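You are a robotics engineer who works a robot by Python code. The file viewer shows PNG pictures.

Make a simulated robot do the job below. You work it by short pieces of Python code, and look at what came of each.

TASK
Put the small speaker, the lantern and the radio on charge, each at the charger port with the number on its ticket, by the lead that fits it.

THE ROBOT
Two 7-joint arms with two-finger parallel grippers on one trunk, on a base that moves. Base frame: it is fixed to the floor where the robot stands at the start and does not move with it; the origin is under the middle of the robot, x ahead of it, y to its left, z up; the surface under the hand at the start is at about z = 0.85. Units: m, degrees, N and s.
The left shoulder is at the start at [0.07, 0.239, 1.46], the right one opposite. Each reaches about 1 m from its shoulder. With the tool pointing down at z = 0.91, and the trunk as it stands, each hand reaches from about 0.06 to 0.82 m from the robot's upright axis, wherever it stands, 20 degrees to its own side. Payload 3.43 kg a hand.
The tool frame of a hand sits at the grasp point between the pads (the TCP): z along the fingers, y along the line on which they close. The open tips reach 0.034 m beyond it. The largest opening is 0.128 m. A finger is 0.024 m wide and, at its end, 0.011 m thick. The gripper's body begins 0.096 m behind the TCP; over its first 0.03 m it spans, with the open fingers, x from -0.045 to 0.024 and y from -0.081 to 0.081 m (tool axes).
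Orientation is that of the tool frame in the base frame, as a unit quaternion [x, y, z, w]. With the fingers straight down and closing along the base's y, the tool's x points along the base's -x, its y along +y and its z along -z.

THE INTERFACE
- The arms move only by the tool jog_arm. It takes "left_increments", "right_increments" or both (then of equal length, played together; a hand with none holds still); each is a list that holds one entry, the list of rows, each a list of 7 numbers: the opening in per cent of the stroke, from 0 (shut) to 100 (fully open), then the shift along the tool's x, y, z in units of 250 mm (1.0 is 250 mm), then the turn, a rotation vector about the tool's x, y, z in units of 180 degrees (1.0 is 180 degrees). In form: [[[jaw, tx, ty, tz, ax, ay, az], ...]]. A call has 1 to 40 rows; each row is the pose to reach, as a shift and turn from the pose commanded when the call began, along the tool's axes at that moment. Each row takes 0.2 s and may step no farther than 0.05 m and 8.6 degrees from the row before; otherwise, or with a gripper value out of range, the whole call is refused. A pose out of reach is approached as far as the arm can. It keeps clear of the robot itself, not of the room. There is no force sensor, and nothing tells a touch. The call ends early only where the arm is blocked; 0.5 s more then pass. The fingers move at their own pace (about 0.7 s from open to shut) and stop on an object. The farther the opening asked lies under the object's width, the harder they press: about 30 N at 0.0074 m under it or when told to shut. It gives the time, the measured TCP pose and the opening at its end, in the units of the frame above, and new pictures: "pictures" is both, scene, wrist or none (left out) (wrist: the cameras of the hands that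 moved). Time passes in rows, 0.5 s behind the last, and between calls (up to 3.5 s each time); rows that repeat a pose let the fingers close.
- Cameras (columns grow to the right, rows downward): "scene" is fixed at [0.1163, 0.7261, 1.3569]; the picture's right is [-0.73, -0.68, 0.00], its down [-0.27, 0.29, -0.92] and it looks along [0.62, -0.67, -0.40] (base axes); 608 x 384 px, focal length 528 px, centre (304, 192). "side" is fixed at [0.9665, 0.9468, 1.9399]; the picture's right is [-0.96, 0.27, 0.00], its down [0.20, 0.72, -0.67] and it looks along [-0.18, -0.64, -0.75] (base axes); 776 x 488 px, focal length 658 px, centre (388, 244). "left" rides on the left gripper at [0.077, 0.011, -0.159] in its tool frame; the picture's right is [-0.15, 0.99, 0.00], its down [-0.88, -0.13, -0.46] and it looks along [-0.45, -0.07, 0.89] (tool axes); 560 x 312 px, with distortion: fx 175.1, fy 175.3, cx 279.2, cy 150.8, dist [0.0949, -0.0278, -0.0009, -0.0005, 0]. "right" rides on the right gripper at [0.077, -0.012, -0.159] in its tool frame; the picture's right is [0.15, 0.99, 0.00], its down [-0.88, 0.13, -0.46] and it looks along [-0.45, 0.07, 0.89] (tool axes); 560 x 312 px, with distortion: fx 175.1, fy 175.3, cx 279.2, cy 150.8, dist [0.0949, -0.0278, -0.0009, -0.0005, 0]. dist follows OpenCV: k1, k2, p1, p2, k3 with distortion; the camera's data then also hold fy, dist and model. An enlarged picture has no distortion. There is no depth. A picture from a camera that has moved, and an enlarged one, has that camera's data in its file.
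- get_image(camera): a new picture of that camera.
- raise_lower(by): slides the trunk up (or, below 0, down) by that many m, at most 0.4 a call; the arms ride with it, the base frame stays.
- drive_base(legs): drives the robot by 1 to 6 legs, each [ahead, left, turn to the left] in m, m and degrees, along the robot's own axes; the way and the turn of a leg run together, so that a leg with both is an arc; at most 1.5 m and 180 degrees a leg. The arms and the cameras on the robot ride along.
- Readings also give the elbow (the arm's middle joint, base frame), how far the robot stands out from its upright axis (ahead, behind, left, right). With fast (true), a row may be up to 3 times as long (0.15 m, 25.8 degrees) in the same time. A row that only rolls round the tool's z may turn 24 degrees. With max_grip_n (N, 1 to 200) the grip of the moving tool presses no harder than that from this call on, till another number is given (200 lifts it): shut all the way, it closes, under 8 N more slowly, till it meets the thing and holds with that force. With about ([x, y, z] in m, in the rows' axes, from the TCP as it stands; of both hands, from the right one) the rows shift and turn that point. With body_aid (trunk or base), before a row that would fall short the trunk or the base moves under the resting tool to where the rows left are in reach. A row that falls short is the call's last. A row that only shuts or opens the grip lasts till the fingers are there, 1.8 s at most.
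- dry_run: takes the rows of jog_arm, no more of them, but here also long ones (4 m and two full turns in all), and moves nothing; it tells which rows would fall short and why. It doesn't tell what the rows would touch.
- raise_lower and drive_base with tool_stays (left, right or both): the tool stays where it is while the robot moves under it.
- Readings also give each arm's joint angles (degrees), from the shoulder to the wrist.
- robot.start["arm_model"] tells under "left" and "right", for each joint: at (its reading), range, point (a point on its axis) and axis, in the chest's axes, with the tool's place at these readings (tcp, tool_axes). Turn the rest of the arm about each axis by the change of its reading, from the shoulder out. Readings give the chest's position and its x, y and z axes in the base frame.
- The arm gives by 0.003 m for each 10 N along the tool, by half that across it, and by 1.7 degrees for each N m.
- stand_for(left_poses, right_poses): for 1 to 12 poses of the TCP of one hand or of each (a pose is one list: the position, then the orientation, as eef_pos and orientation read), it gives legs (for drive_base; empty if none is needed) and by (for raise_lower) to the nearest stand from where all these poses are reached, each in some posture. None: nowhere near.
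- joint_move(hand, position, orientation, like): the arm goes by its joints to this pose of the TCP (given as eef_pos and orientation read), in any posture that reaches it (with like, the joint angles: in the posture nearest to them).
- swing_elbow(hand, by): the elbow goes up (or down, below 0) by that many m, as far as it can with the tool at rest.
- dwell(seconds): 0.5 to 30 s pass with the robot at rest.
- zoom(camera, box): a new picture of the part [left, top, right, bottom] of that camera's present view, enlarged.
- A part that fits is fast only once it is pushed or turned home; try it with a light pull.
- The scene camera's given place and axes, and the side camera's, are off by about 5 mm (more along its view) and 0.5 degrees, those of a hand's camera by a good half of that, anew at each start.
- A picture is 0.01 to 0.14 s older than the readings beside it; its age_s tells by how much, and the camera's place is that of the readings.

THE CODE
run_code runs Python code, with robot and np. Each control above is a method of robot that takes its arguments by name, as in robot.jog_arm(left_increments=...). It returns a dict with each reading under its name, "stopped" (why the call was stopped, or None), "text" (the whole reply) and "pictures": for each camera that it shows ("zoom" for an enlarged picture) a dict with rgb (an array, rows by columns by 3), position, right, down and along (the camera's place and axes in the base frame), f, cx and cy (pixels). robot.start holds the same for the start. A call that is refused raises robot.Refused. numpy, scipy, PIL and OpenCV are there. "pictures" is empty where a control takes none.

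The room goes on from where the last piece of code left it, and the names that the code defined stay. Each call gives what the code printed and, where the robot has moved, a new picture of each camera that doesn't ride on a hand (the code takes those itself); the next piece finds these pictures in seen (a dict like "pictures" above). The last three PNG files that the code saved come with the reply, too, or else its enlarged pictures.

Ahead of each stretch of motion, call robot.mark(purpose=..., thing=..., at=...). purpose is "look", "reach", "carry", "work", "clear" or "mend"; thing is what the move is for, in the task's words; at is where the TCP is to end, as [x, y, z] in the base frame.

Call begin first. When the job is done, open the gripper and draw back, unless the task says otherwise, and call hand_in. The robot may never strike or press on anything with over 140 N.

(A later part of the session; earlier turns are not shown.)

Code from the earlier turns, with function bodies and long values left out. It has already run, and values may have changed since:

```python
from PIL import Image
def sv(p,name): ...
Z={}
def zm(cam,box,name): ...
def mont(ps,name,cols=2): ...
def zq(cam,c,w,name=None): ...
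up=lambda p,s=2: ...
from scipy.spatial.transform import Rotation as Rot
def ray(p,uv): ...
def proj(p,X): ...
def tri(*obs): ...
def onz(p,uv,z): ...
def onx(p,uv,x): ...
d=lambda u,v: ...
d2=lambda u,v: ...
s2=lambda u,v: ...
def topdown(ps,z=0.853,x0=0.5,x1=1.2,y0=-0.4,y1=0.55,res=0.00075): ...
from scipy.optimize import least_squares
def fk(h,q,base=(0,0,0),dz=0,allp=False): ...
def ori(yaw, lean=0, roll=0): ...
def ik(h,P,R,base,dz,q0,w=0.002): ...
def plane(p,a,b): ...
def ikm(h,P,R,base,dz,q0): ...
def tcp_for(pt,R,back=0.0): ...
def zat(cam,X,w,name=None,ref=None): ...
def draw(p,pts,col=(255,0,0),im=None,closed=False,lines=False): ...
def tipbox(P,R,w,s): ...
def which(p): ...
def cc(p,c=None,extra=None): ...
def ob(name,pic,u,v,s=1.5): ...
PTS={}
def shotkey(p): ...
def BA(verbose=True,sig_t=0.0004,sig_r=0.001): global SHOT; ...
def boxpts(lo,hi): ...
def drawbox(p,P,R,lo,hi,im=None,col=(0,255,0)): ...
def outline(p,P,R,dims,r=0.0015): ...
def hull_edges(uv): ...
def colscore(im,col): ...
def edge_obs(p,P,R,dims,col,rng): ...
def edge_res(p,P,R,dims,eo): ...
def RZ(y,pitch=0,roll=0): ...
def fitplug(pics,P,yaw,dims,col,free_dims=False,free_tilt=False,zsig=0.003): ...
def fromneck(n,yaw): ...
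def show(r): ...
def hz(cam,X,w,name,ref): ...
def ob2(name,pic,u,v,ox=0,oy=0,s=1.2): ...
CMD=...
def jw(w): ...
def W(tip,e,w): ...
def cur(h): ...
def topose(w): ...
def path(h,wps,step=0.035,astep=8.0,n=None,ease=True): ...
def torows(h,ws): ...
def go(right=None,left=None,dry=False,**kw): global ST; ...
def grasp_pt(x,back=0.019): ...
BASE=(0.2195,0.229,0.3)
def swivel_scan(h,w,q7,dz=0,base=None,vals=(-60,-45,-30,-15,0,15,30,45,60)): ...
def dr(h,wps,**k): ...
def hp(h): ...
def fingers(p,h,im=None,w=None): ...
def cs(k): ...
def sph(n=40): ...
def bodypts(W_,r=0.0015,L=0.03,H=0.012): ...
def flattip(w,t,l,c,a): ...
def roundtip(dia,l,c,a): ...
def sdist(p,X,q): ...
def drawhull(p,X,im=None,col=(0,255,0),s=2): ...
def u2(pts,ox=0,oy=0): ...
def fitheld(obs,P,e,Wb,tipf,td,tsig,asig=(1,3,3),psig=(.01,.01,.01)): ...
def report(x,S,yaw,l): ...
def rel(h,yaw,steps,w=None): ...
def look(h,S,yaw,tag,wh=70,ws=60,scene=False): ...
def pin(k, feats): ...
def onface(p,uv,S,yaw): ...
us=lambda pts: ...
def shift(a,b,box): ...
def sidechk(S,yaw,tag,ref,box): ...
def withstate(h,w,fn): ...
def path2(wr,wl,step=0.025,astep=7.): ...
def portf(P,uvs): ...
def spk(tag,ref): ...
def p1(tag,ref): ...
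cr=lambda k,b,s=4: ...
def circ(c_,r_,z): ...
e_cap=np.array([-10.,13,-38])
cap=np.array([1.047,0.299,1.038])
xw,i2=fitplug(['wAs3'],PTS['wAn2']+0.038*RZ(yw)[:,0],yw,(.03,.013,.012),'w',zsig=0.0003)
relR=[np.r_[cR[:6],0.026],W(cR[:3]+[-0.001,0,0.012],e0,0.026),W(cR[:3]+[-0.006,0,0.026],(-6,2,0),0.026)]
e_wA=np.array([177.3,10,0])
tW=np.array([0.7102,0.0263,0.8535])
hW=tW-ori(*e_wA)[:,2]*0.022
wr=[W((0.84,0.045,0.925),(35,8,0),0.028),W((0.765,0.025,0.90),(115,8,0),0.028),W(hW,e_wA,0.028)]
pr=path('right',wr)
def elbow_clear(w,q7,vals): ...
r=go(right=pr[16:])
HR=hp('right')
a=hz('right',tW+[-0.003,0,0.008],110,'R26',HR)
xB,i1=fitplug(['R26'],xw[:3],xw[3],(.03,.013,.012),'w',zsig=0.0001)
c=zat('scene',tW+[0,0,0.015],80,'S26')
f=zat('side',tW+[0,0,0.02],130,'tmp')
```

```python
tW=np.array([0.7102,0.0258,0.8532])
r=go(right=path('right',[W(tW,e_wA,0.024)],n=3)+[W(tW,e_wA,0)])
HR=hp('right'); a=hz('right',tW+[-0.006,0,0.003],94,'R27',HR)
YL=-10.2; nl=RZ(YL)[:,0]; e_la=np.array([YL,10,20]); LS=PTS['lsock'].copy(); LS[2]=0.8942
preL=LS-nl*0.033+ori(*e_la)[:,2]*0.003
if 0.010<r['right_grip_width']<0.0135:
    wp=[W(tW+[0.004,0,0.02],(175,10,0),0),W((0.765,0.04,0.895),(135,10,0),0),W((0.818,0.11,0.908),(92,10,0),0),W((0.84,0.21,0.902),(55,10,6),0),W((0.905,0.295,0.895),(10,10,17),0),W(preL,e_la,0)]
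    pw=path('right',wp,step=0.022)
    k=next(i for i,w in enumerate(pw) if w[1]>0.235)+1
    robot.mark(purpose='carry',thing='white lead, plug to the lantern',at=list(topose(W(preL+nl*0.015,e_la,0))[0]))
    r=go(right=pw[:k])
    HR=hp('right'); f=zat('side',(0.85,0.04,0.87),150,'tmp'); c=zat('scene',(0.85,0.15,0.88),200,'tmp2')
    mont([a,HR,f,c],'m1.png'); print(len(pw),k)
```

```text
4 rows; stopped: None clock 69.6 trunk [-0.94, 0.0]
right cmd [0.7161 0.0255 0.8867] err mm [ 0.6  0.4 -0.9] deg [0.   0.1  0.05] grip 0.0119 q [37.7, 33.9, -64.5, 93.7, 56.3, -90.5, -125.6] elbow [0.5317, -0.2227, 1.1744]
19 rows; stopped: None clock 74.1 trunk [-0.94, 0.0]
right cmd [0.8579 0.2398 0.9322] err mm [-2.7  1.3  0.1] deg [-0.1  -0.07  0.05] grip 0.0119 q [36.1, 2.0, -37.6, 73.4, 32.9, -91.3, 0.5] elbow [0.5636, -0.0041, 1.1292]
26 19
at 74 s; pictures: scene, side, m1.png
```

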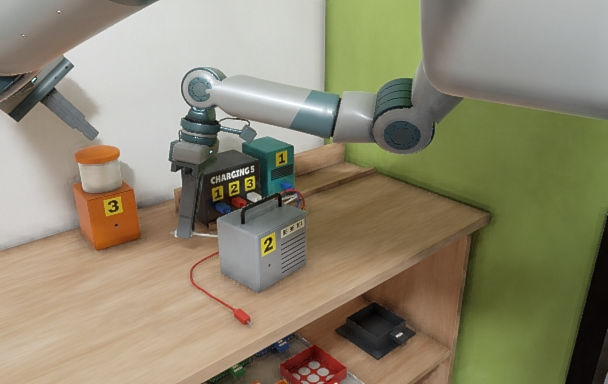

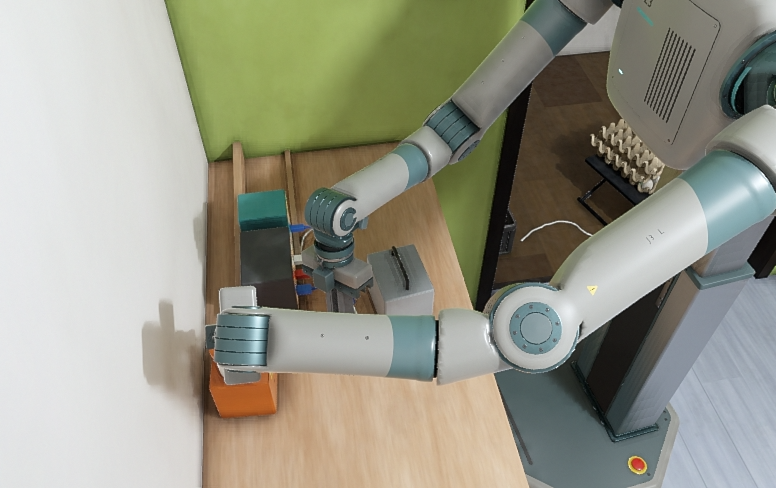

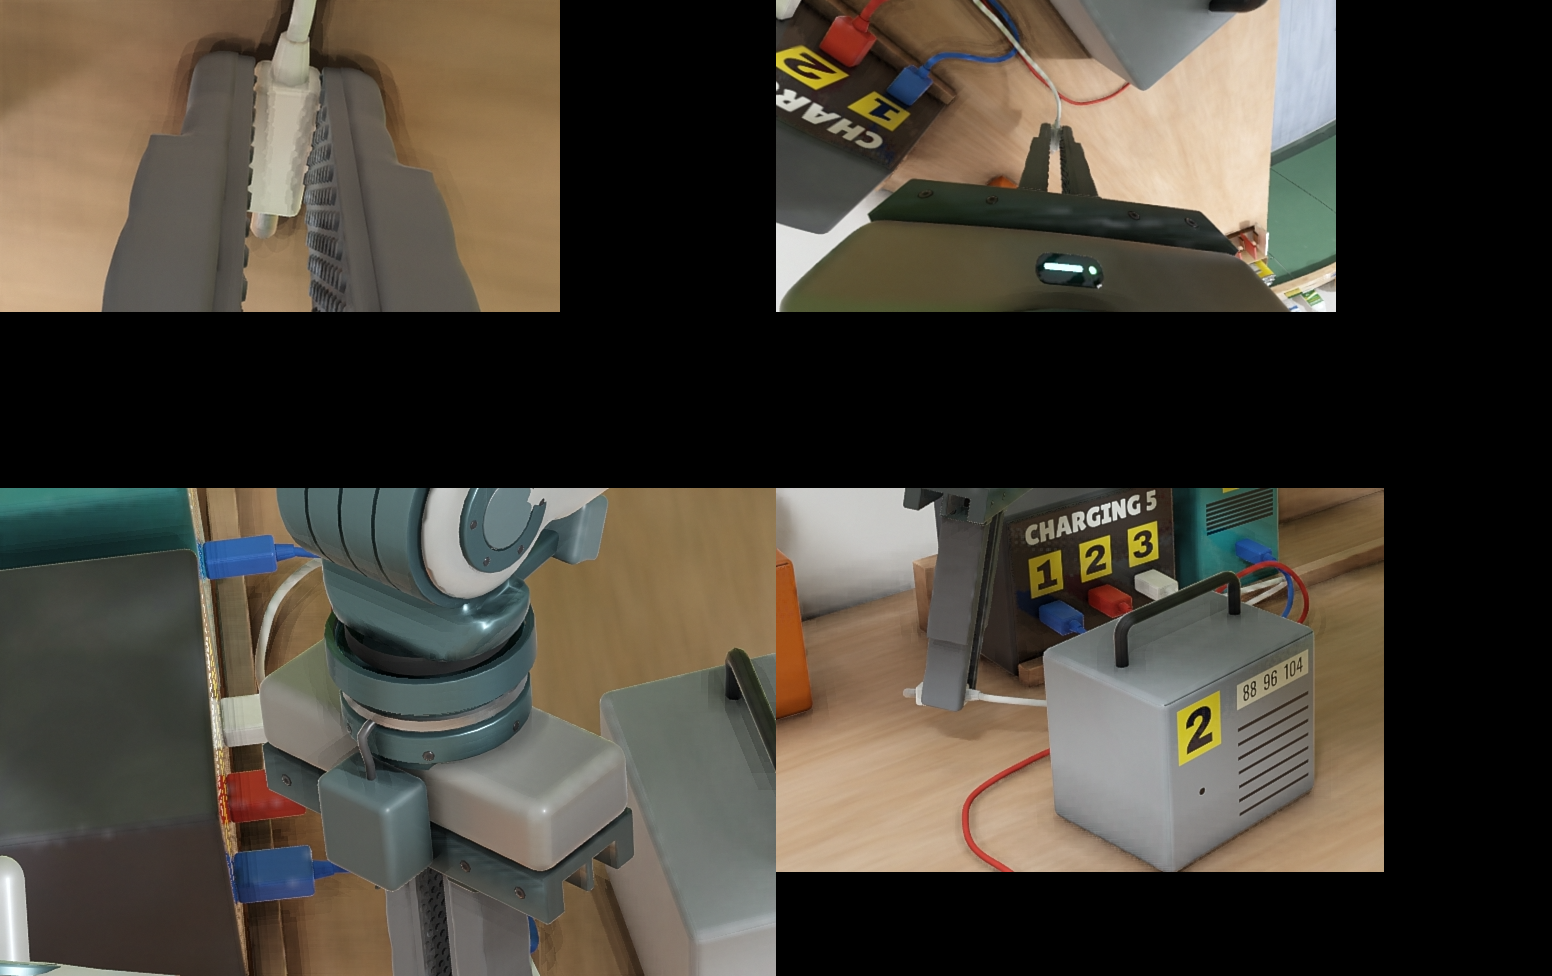

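```python
HL=hp('left'); a=hz('left',(0.85,0.05,0.87),130,'tmp',HL); 
Image.fromarray(np.vstack([up(HL),up(a)])).save('m1.png')
```

```text
at 74 s; pictures: m1.png
```

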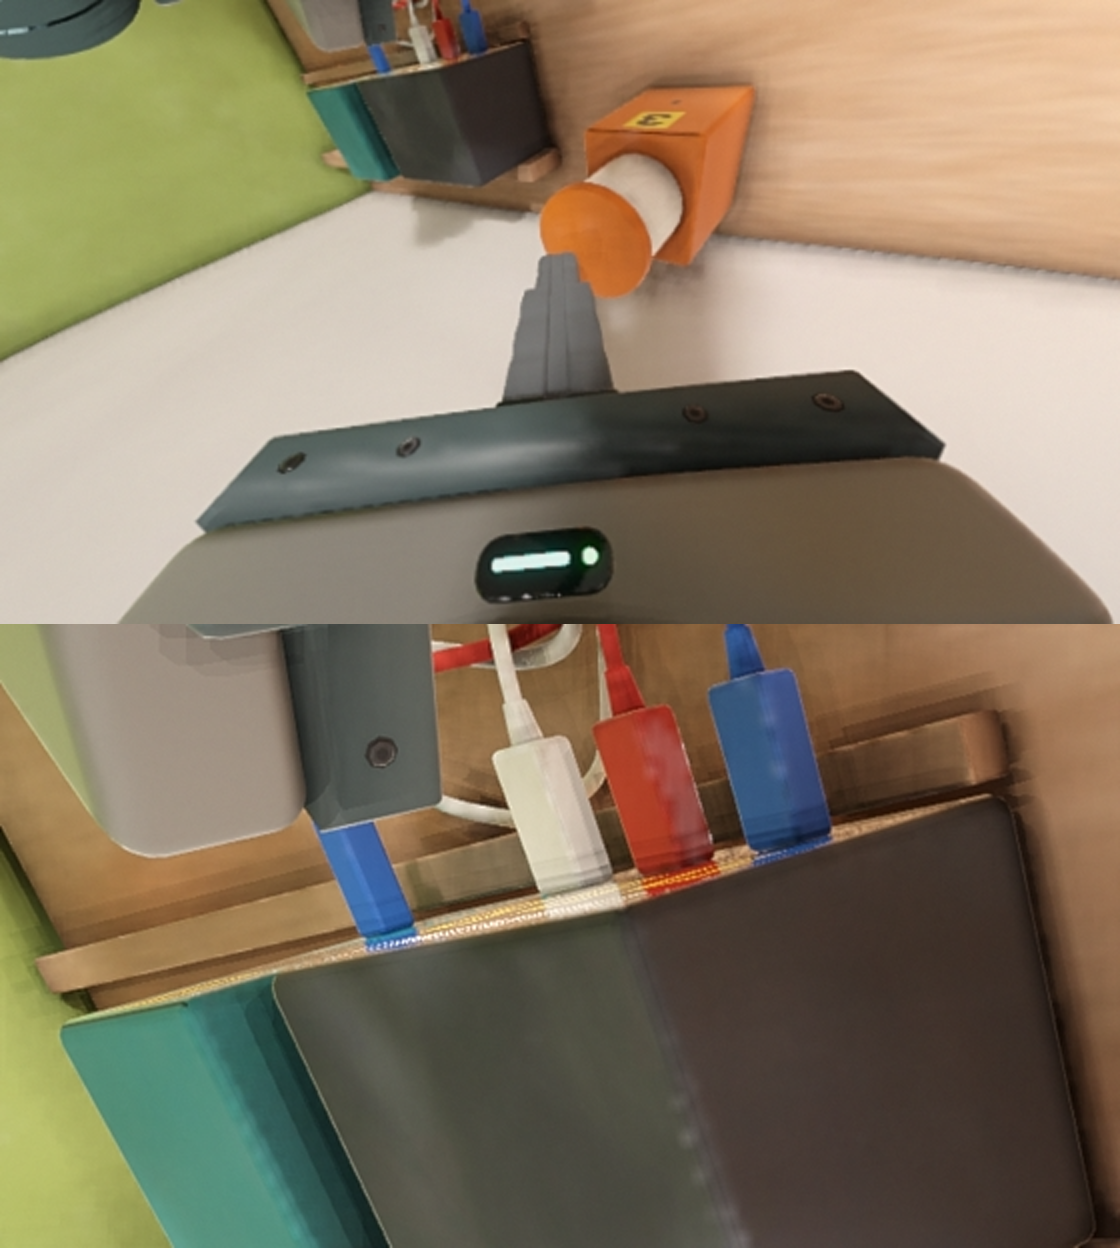

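```python
o,d_=ray(cc(Z['S19cap']),(1103-776,692-488)); t=((np.array([1.047,0.299])-o[:2])@d_[:2])/(d_[:2]@d_[:2]); print('apex',o+t*d_)
apex=(o+t*d_)[2]
CMD['left'][0]=CMD['left'][0]+[0,0.0025,0]
capT=np.array([1.053,0.293,apex+0.007])
r=go(right=pw[k:],left=path('left',[W(capT+[0,0,0.003],e_cap,0)],n=len(pw)-k),dry=True)
if 'every row' in r['text']:
    r=go(right=pw[k:],left=path('left',[W(capT+[0,0,0.003],e_cap,0)],n=len(pw)-k))
    HR=hp('right'); HL=hp('left')
    a=hz('right',LS-nl*0.006+[0,0,0.004],70,'H28',HR); b=hz('left',LS-nl*0.012+[0,0,0.004],56,'L28',HL); c=zat('scene',LS-nl*0.02+[0,0,0.008],56,'S28')
    Image.fromarray(np.vstack([up(a),up(b),up(c)[60:684,:1120]])).save('m1.png')
    e=zat('scene',cap,70,'S28cap'); f=zat('side',(0.87,0.04,0.87),150,'tmp'); mont([e,f],'m2.png')
```

```text
apex [1.0456 0.2961 1.0424]
7 rows: every row is in reach
7 rows; stopped: None clock 77.0 trunk [-0.94, 0.0]
right cmd [0.9582 0.3047 0.9229] err mm [-1.3  2.1 -2.3] deg [-0.06  0.03 -0.2 ] grip 0.0119 q [42.4, -11.3, -25.5, 47.9, 19.3, -70.5, 37.0] elbow [0.5912, 0.087, 1.1731]
left cmd [1.049  0.3144 1.0785] err mm [1.  0.4 1.4] deg [0.06 0.05 0.01] grip 0.0002 q [66.4, 10.8, -52.8, 32.9, 88.3, -70.8, 2.0] elbow [0.6858, 0.5249, 1.3043]
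at 77 s; pictures: scene, side, m1.png, m2.png
```

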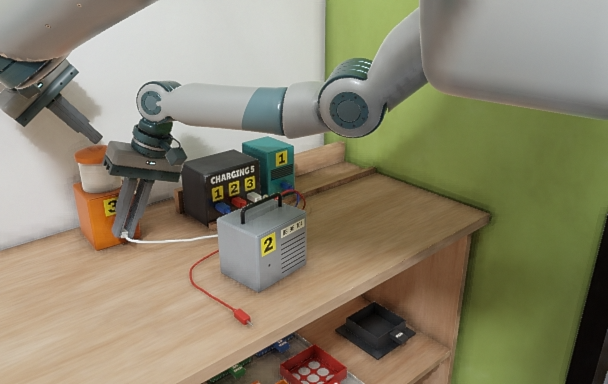

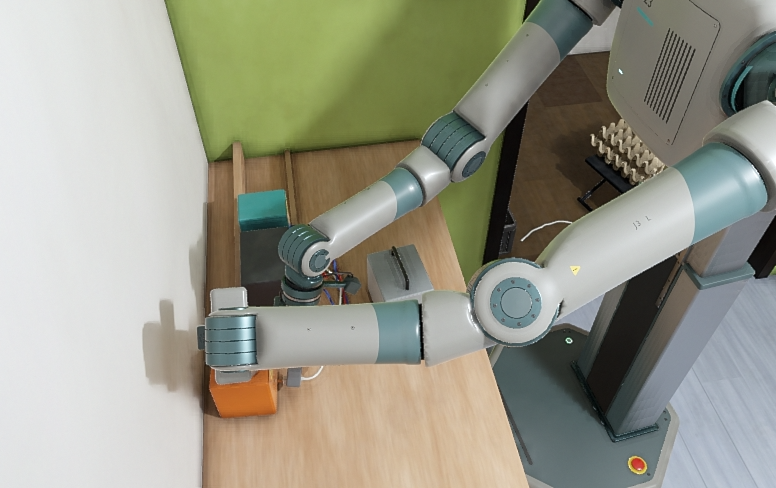

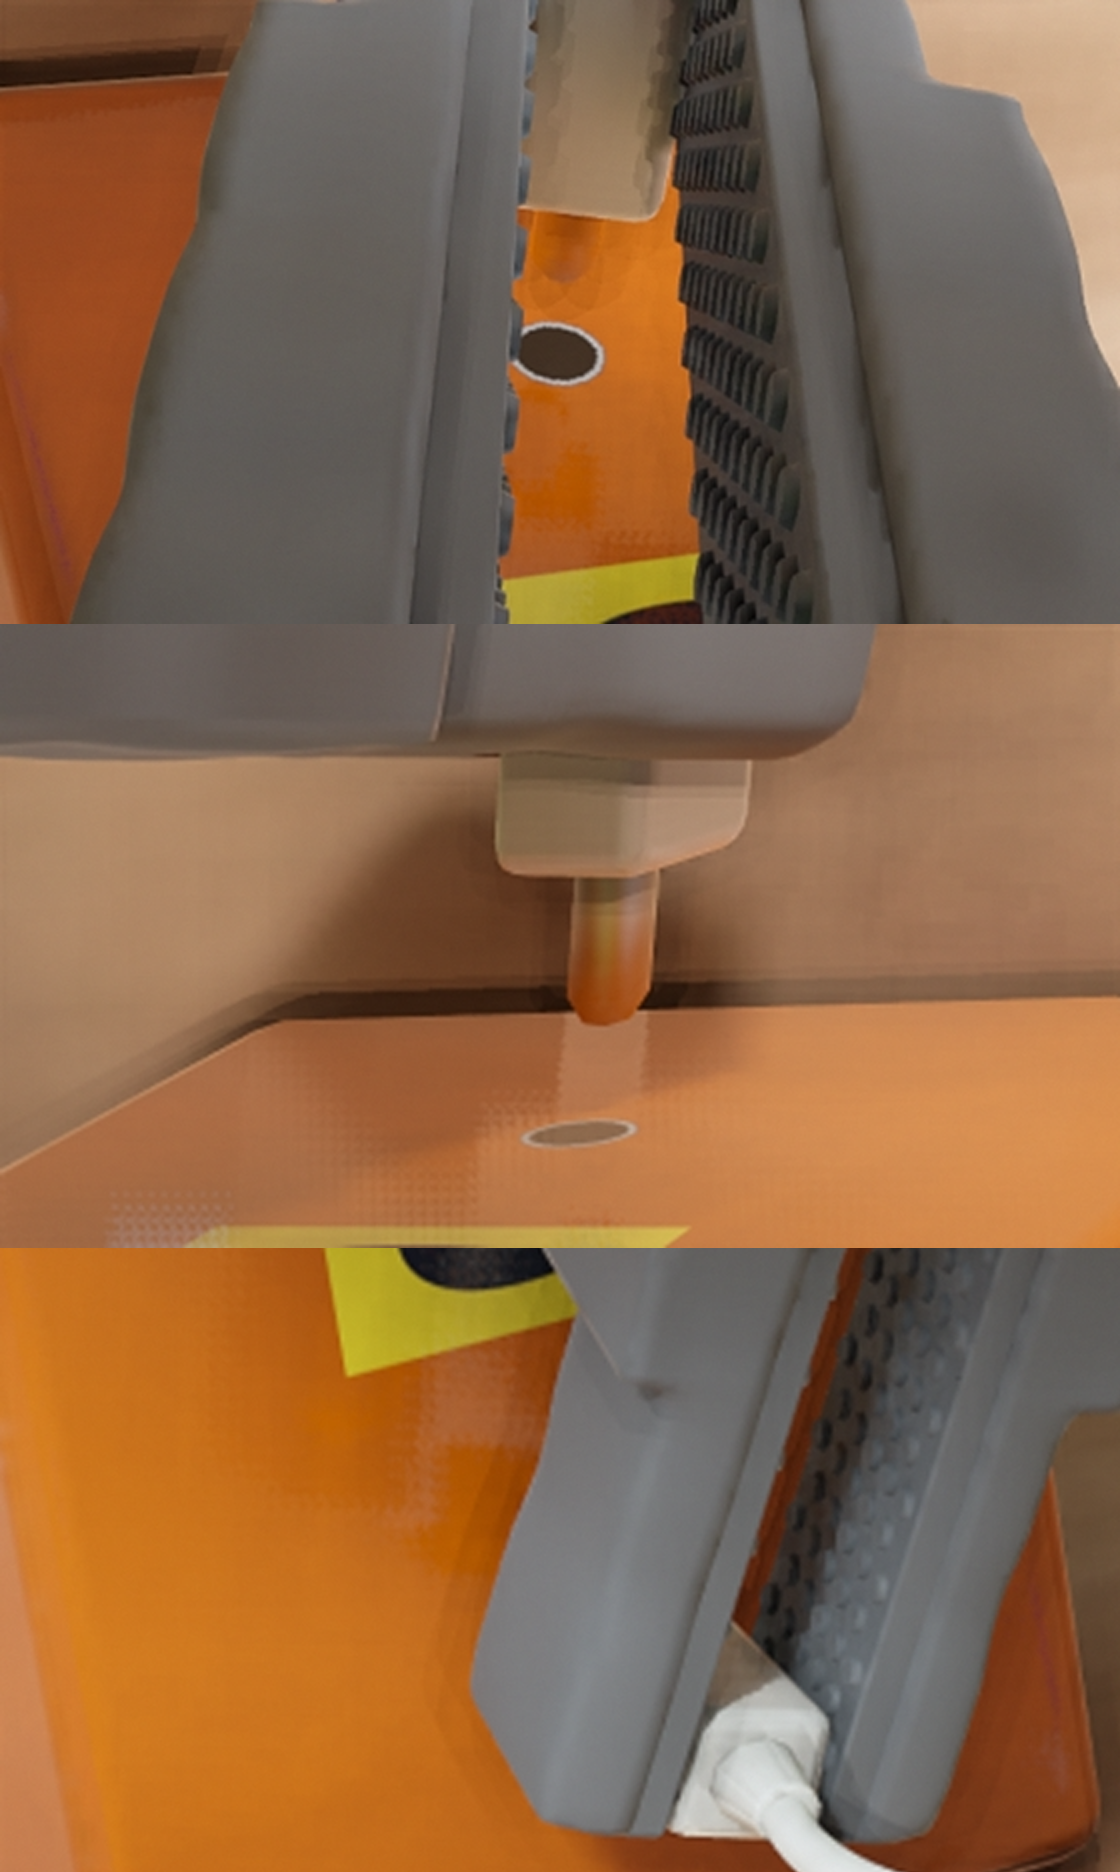

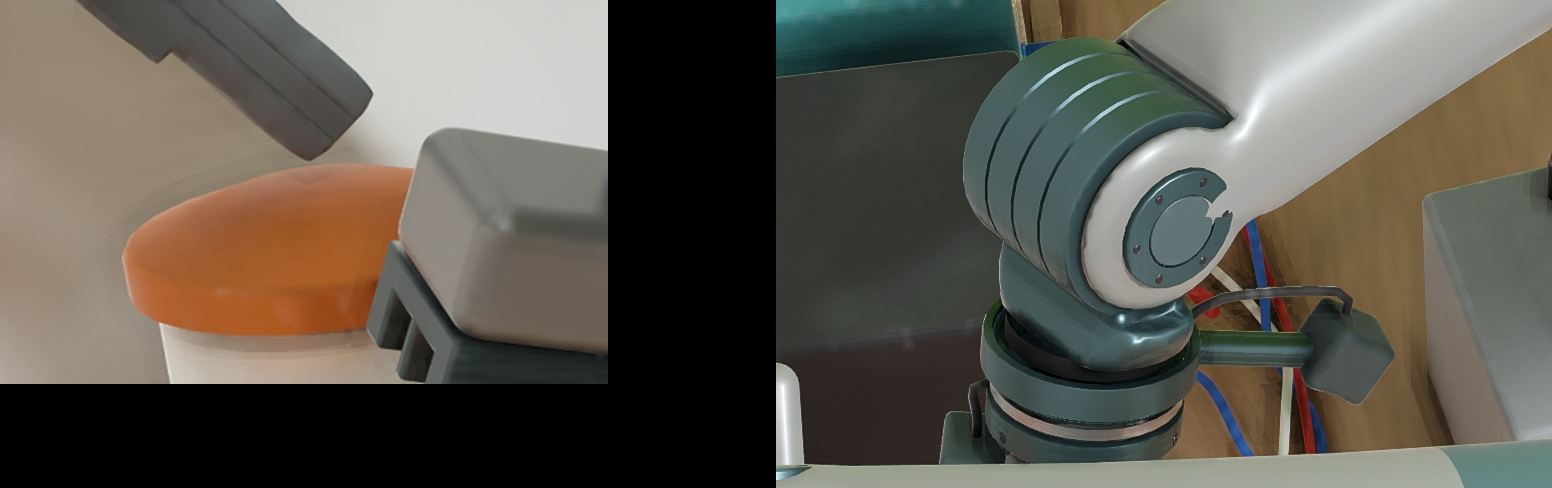

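```python
LS=PTS['lsock'].copy()
Hr=pin('H28',[(LS,u2((558,353.5)))])
Hl=pin('L28',[(LS,u2((578.5,1133.5),oy=624)),(PTS['lBL'],u2((691,1226),oy=624)),(PTS['lBR'],u2((222,1227),oy=624))])
obs=[(Hr,'b',u2([(535,209),(640,221),(665,185),(670,150)])),(Hr,'t',u2([(534,222),(531,252),(603,227),(597,258)])),
(Hl,'t',u2([(571,890),(567,985),(658,885),(651,985),(605,1025),(577,1014),(636,1014)],oy=624)),(Hl,'b',u2([(498,780),(496,845),(530,876),(620,876),(700,853),(748,780)],oy=624))]
TB=(.0055,.009,.002,.001)
x,pt=fitheld(obs,LS-nl*0.016,(YL,0,20),0.013,roundtip,TB,(.0003,.001,.0007,.0005),asig=(1,1.5,3))
report(x,LS,YL,x[7])
ims=[]
for p in(Hr,Hl):
    im=drawhull(p,pt['b']); im=drawhull(p,pt['t'],im,(255,0,255)); ims.append(im[:620,300:1000])
mont(ims,'m2.png',2)
```

```text
pin [-0.8 -1.2 -1.1 -0.9  1.1 -0.6] res [-0.1 -0.1]
pin [-1.   0.1  0.3 -1.   0.4  0.7] res [-0.1  0.5  0.4 -0.7 -0.4  0.2]
front [0.9823 0.3112 0.8905] ypr [-9.4  0.2 19.7] tip [5.53 9.37 1.92 0.99] sd mm [0.09 0.06 0.12] sd deg [0.4 0.8 1.4]
res mm [ 0.02  0.02  0.04 -0.05 -0.1  -0.01 -0.02 -0.06  0.16  0.05 -0.02  0.04  0.   -0.05  0.04 -0.16 -0.23  0.05 -0.01 -0.08 -0.25]
tip rel socket (along,left,up) mm [-6.41  0.36 -2.9 ] front [-15.78   0.24  -2.86]
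at 77 s; pictures: m2.png
```

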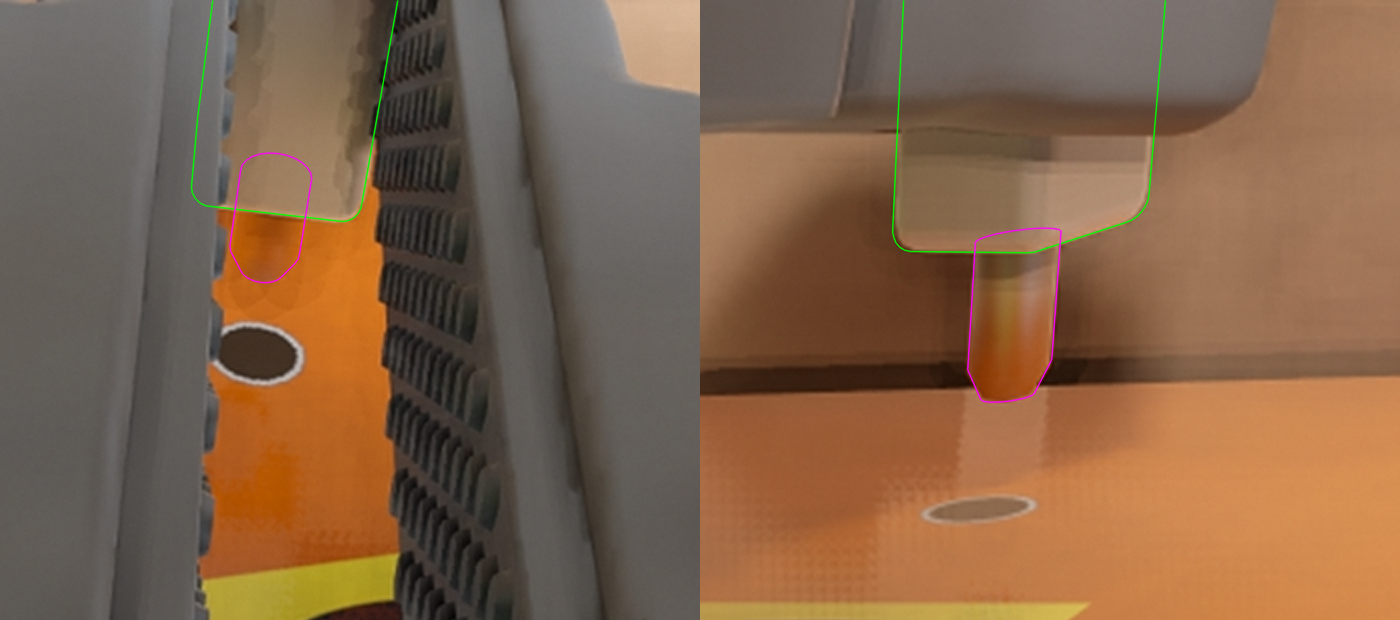

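```python
robot.mark(purpose='work',thing='white lead, plug into the lantern (left hand steadies it)',at=list(topose(W(preL+nl*0.015,e_la,0))[0]))
def lanchk(tag):
    global HR,HL
    HR=hp('right'); HL=hp('left')
    a=hz('right',LS-nl*0.004+[0,0,0.004],70,'H'+tag,HR); b=hz('left',LS-nl*0.006+[0,0,0.004],56,'L'+tag,HL); e=zat('scene',cap,70,'S'+tag+'cap'); c=zat('scene',LS-nl*0.02+[0,0,0.008],56,'S'+tag)
    Image.fromarray(np.vstack([up(a),up(b),np.hstack([e['rgb'][:,:560],c['rgb'][:,:560]])]).astype(np.uint8)).save('m1.png')
    print('ticket moved px',shift(Z['S28'],c,(130,20,240,110)))
r=go(right=rel('right',YL,[(1,-0.2,1.0),(2.5,-0.2,1.8),(4,-0.2,1.8)]),left=rel('left',YL,[(0,0,-3),(0,0,-5.5),(0,0,-7.5)]))
lanchk('29')
```

```text
3 rows; stopped: None clock 78.2 trunk [-0.94, 0.0]
right cmd [0.9621 0.3038 0.9247] err mm [-1.6  0.6 -2.7] deg [-0.06  0.03 -0.2 ] grip 0.0119 q [42.9, -11.2, -25.3, 47.5, 19.6, -70.6, 36.7] elbow [0.5962, 0.0862, 1.1695]
left cmd [1.049  0.3144 1.071 ] err mm [ 1.1 -2.2  1.5] deg [0.06 0.05 0.01] grip 0.0002 q [66.3, 10.1, -52.5, 31.3, 88.3, -70.4, 0.7] elbow [0.6878, 0.5201, 1.3054]
ticket moved px (array([ 2.2507, -2.3634], dtype=float32), 0.99)
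at 78 s; pictures: scene, side, m1.png
```

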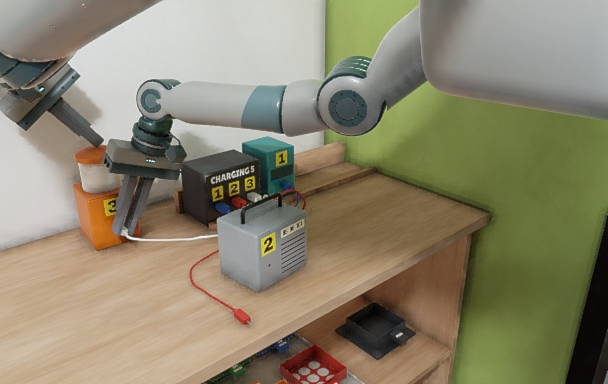

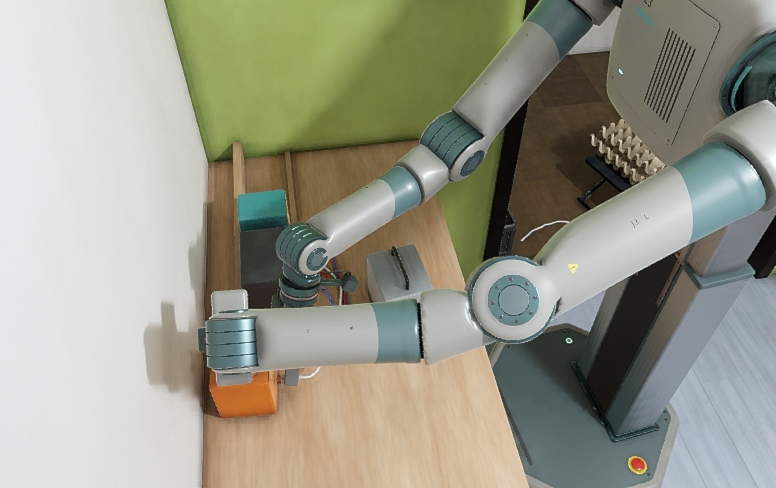

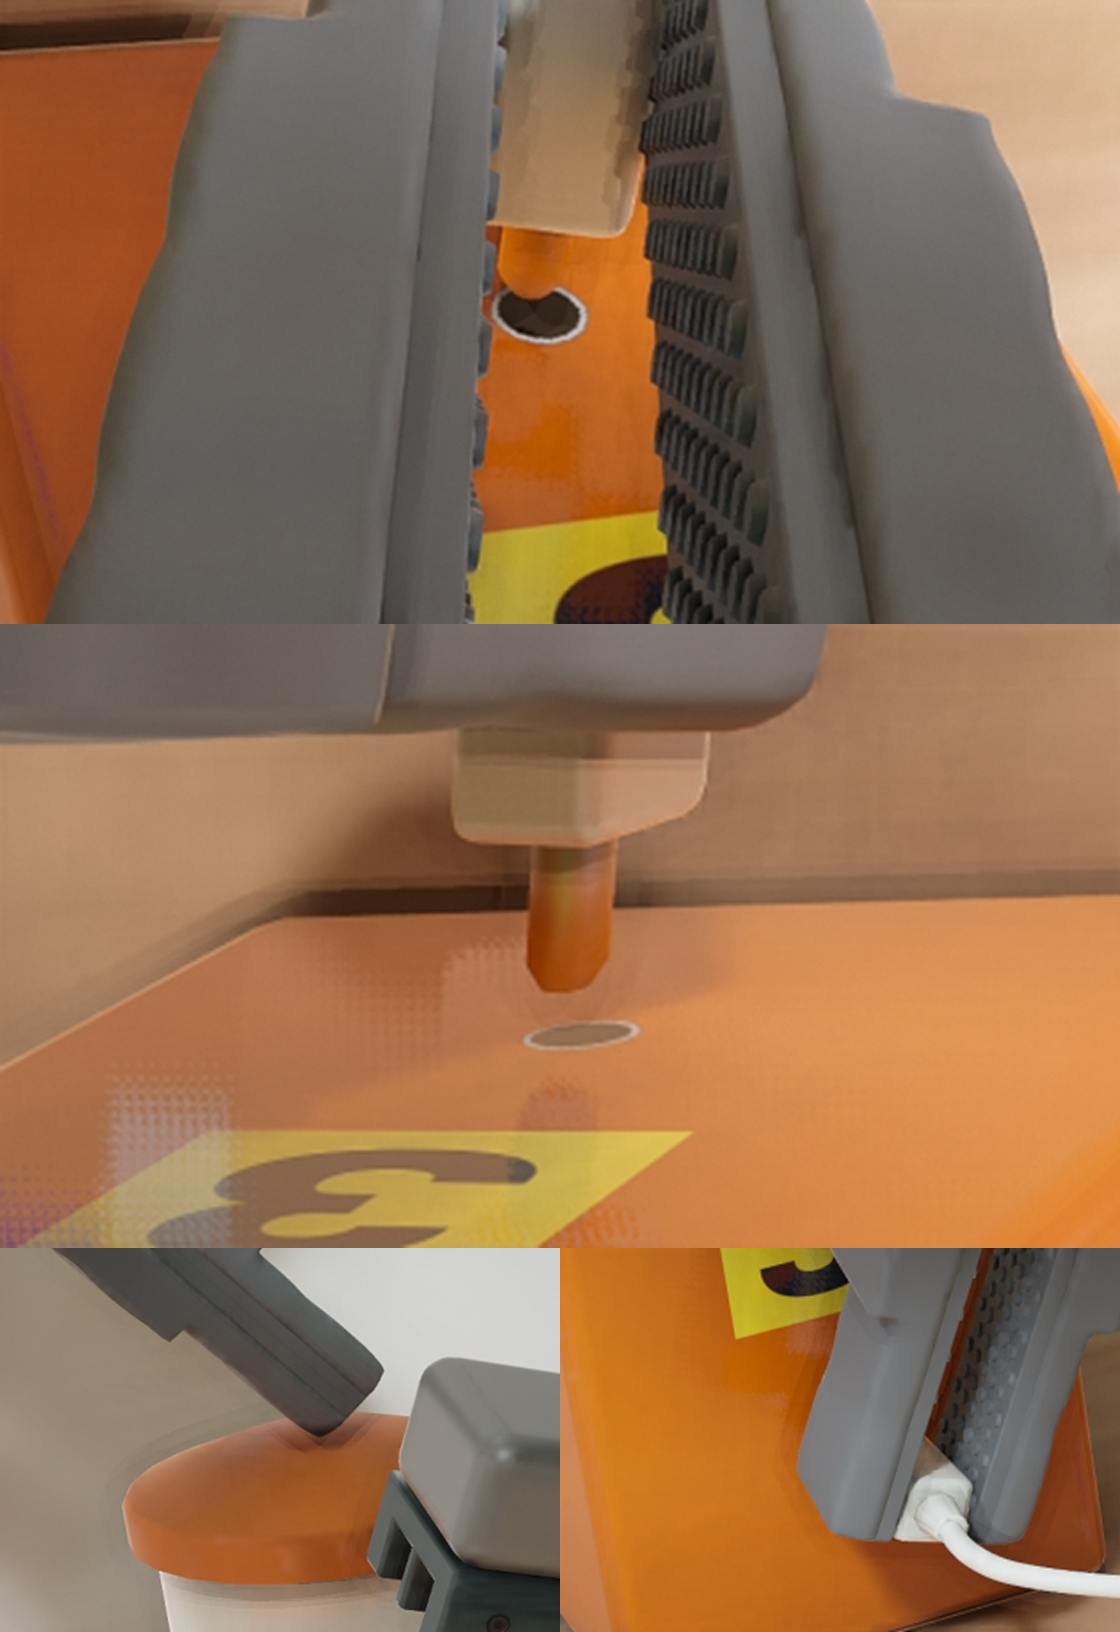

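```python
r=go(left=rel('left',YL,[(0,1.3,-1.5),(0,1.3,-4)]))
lanchk('30')
print(shift(Z['S28cap'],Z['S30cap'],(110,230,200,350)),shift(Z['S29cap'],Z['S30cap'],(260,100,390,180)))
```

```text
2 rows; stopped: None clock 79.1 trunk [-0.94, 0.0]
left cmd [1.0492 0.3157 1.067 ] err mm [ 0.8 -3.2  5.3] deg [-0.3  -0.09 -0.1 ] grip 0.0002 q [66.2, 10.0, -52.2, 30.5, 88.6, -70.4, -0.1] elbow [0.6873, 0.5194, 1.3111]
ticket moved px (array([ 2.2004, -2.331 ], dtype=float32), 0.99)
(array([-0.0871,  0.3523], dtype=float32), 0.99) (array([-0.3361,  0.4026], dtype=float32), 0.99)
at 79 s; pictures: scene, side, m1.png
```

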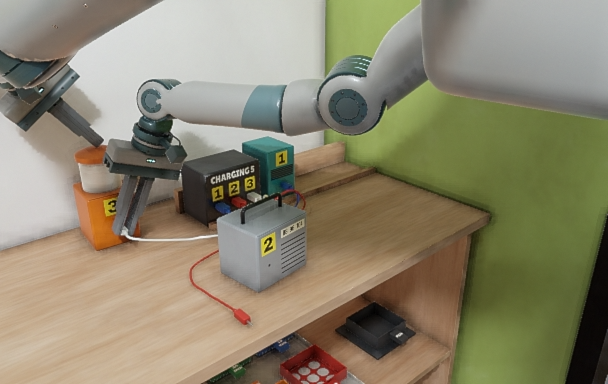

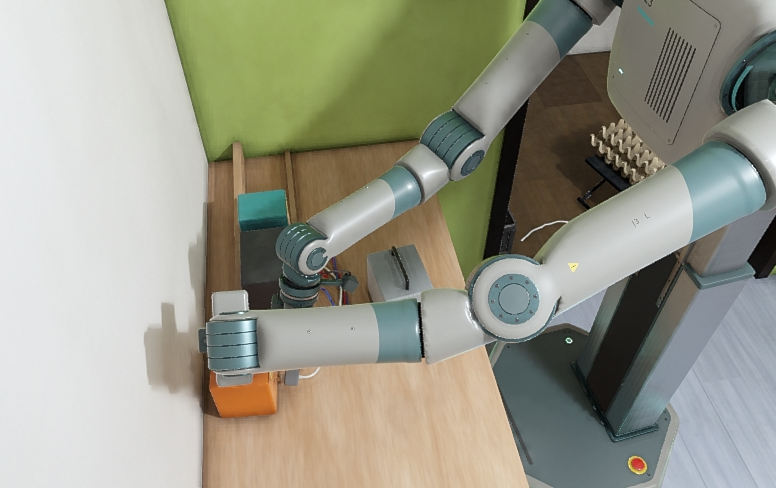

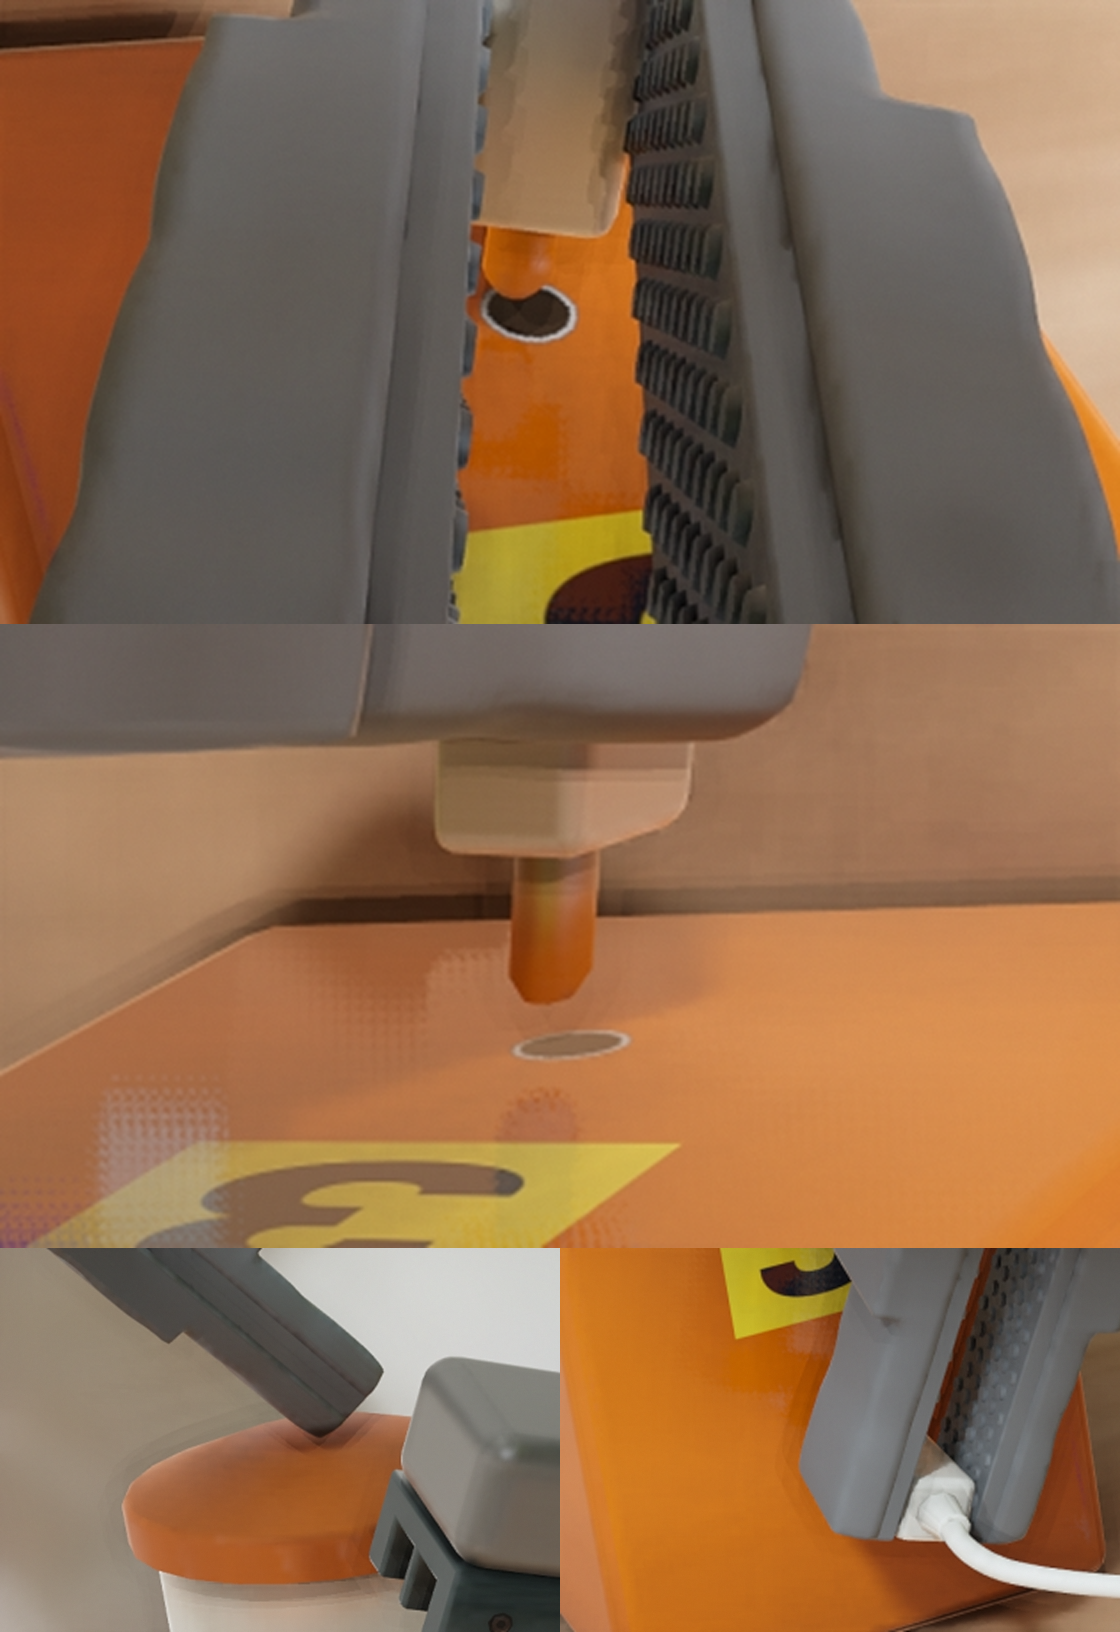

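```python
Hr=pin('H30',[(LS,u2((529.5,312)))])
Hl=pin('L30',[(LS,u2((571.5,1044.5),oy=624)),(PTS['lBL'],u2((682,1143),oy=624)),(PTS['lBR'],u2((204,1141),oy=624))])
dr_=np.array([-47,16]); 
obs=[(Hr,'b',u2(np.array([(535,209),(640,221),(665,185),(670,150)])+dr_)),(Hr,'t',u2(np.array([(534,222),(531,252),(603,227),(597,258)])+dr_)),
(Hl,'t',u2([(512,870),(509,968),(599,865),(593,962),(545,1003),(518,993),(578,992)],oy=624)),(Hl,'b',u2([(437,760),(435,822),(468,853),(560,857),(640,832),(691,765)],oy=624))]
x,pt=fitheld(obs,LS-nl*0.012,(YL,0,20),0.013,roundtip,TB,(.0003,.001,.0007,.0005),asig=(1,1.5,3))
report(x,LS,YL,x[7])
```

```text
pin [ 0.1  0.2  0.2  0.2 -0.2  0.1] res [0. 0.]
pin [-1.2  1.1 -0.3 -0.3  0.8  1.7] res [-0.5  0.4  0.6 -1.1 -0.1  0.7]
front [0.9854 0.3086 0.8934] ypr [-9.6 -0.2 20.1] tip [5.48 9.3  1.97 0.91] sd mm [0.1  0.06 0.12] sd deg [0.4 0.8 1.4]
res mm [-0.02 -0.07  0.03 -0.06 -0.11 -0.05 -0.   -0.04  0.17  0.01 -0.05  0.06  0.    0.02 -0.   -0.15 -0.19  0.05  0.1  -0.1  -0.19]
tip rel socket (along,left,up) mm [-2.97 -1.73  0.05] front [-12.26  -1.83   0.01]
at 79 s; pictures: none, as the robot has not moved
```

```python
r=go(right=rel('right',YL,[(0.7,1.4,0),(2.0,1.4,0)]))
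lanchk('31')
```

```text
2 rows; stopped: None clock 79.8 trunk [-0.94, 0.0]
right cmd [0.9643 0.3048 0.9247] err mm [-1.9  0.3 -0.4] deg [ 0.05  0.02 -0.19] grip 0.0119 q [43.6, -11.4, -25.2, 46.1, 19.8, -70.1, 36.4] elbow [0.5982, 0.0892, 1.1781]
ticket moved px (array([ 2.1339, -2.3649], dtype=float32), 0.98)
at 80 s; pictures: scene, side, m1.png
```

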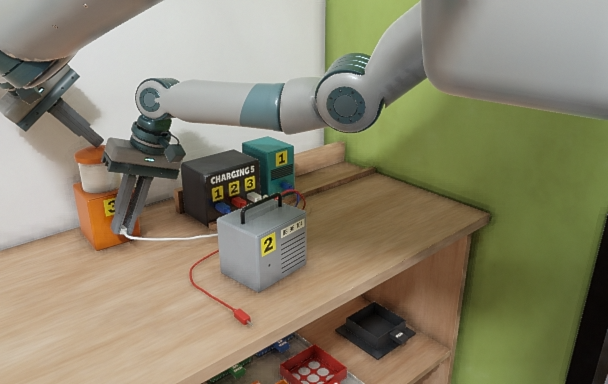

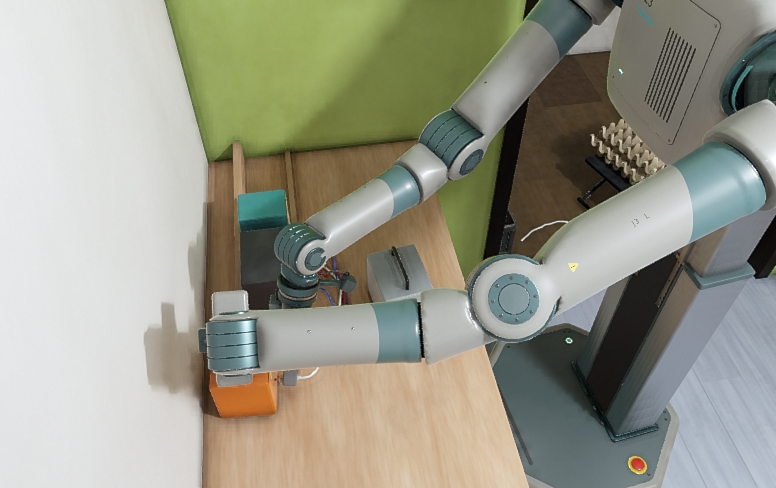

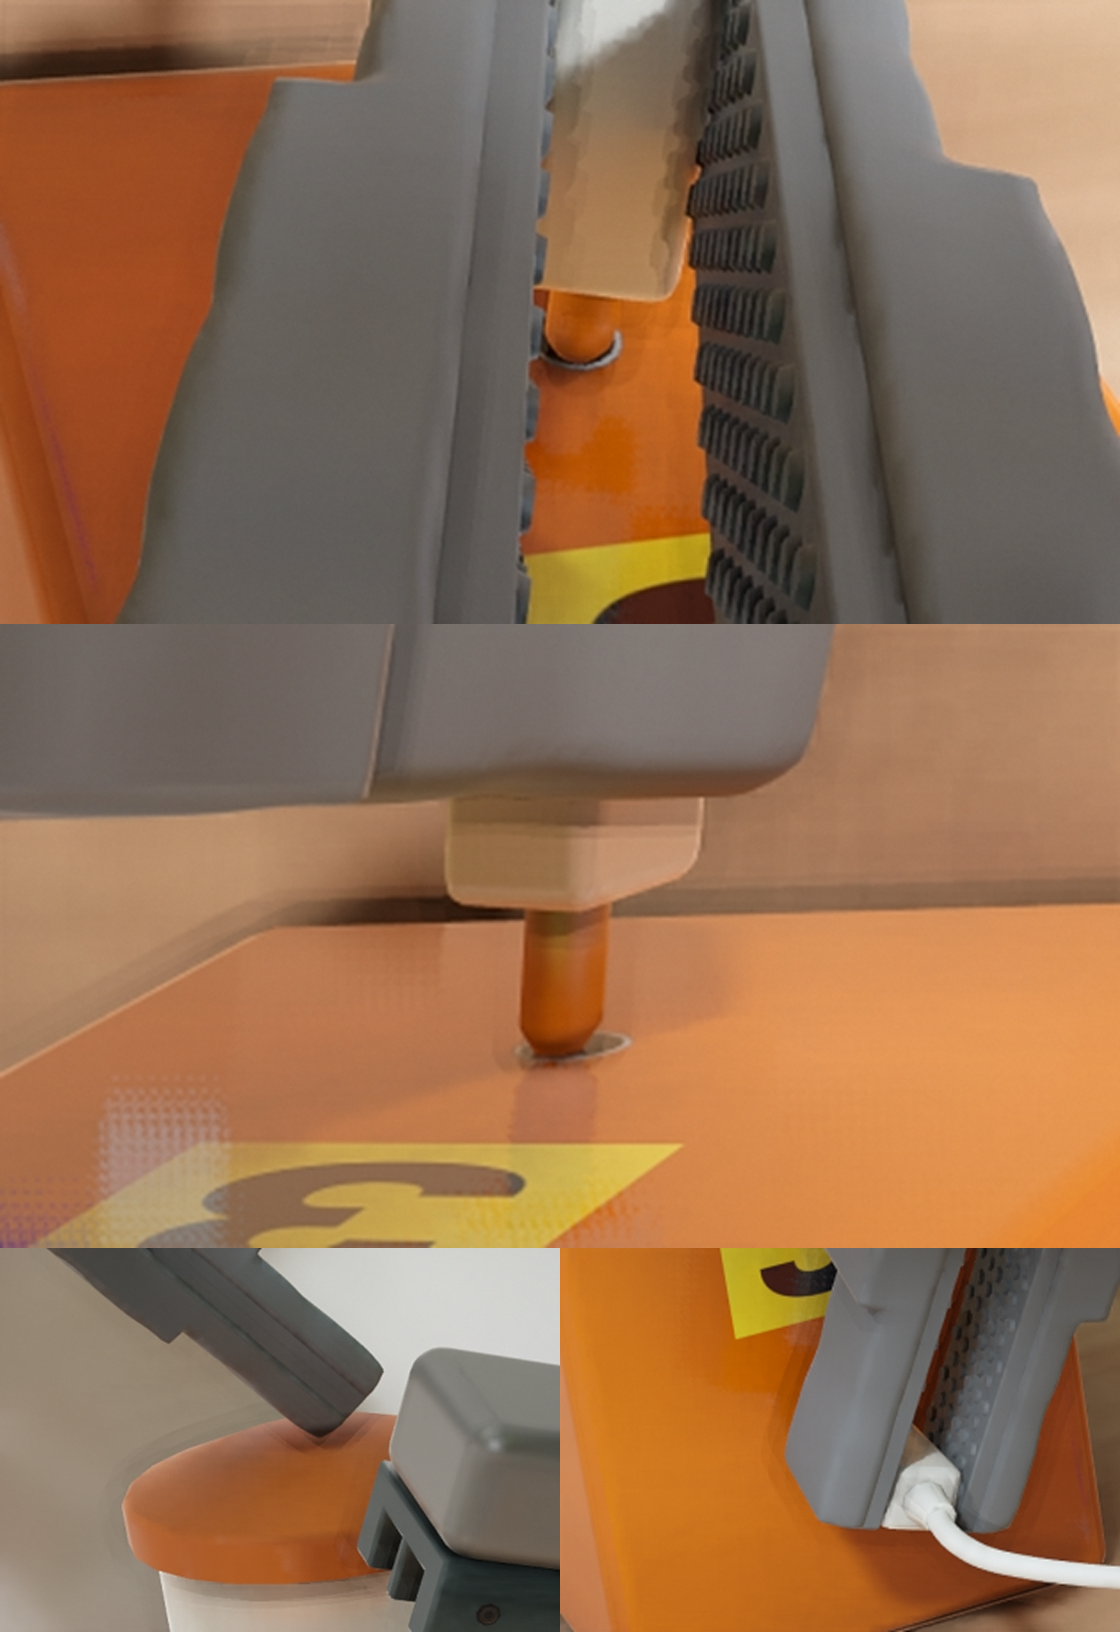

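```python
r=go(right=rel('right',YL,[(0.7,0,-0.7),(2.5,0,-0.8),(4.5,0,-0.8),(6,0,-0.8)]))
lanchk('32')
```

```text
4 rows; stopped: None clock 80.9 trunk [-0.94, 0.0]
right cmd [0.9702 0.3038 0.9239] err mm [-2.9  0.5 -0.7] deg [-0.01  0.47 -0.12] grip 0.0119 q [44.9, -11.7, -24.8, 43.3, 20.3, -69.1, 35.6] elbow [0.6033, 0.0901, 1.186]
ticket moved px (array([ 4.8306, -3.2502], dtype=float32), 0.97)
at 81 s; pictures: scene, side, m1.png
```

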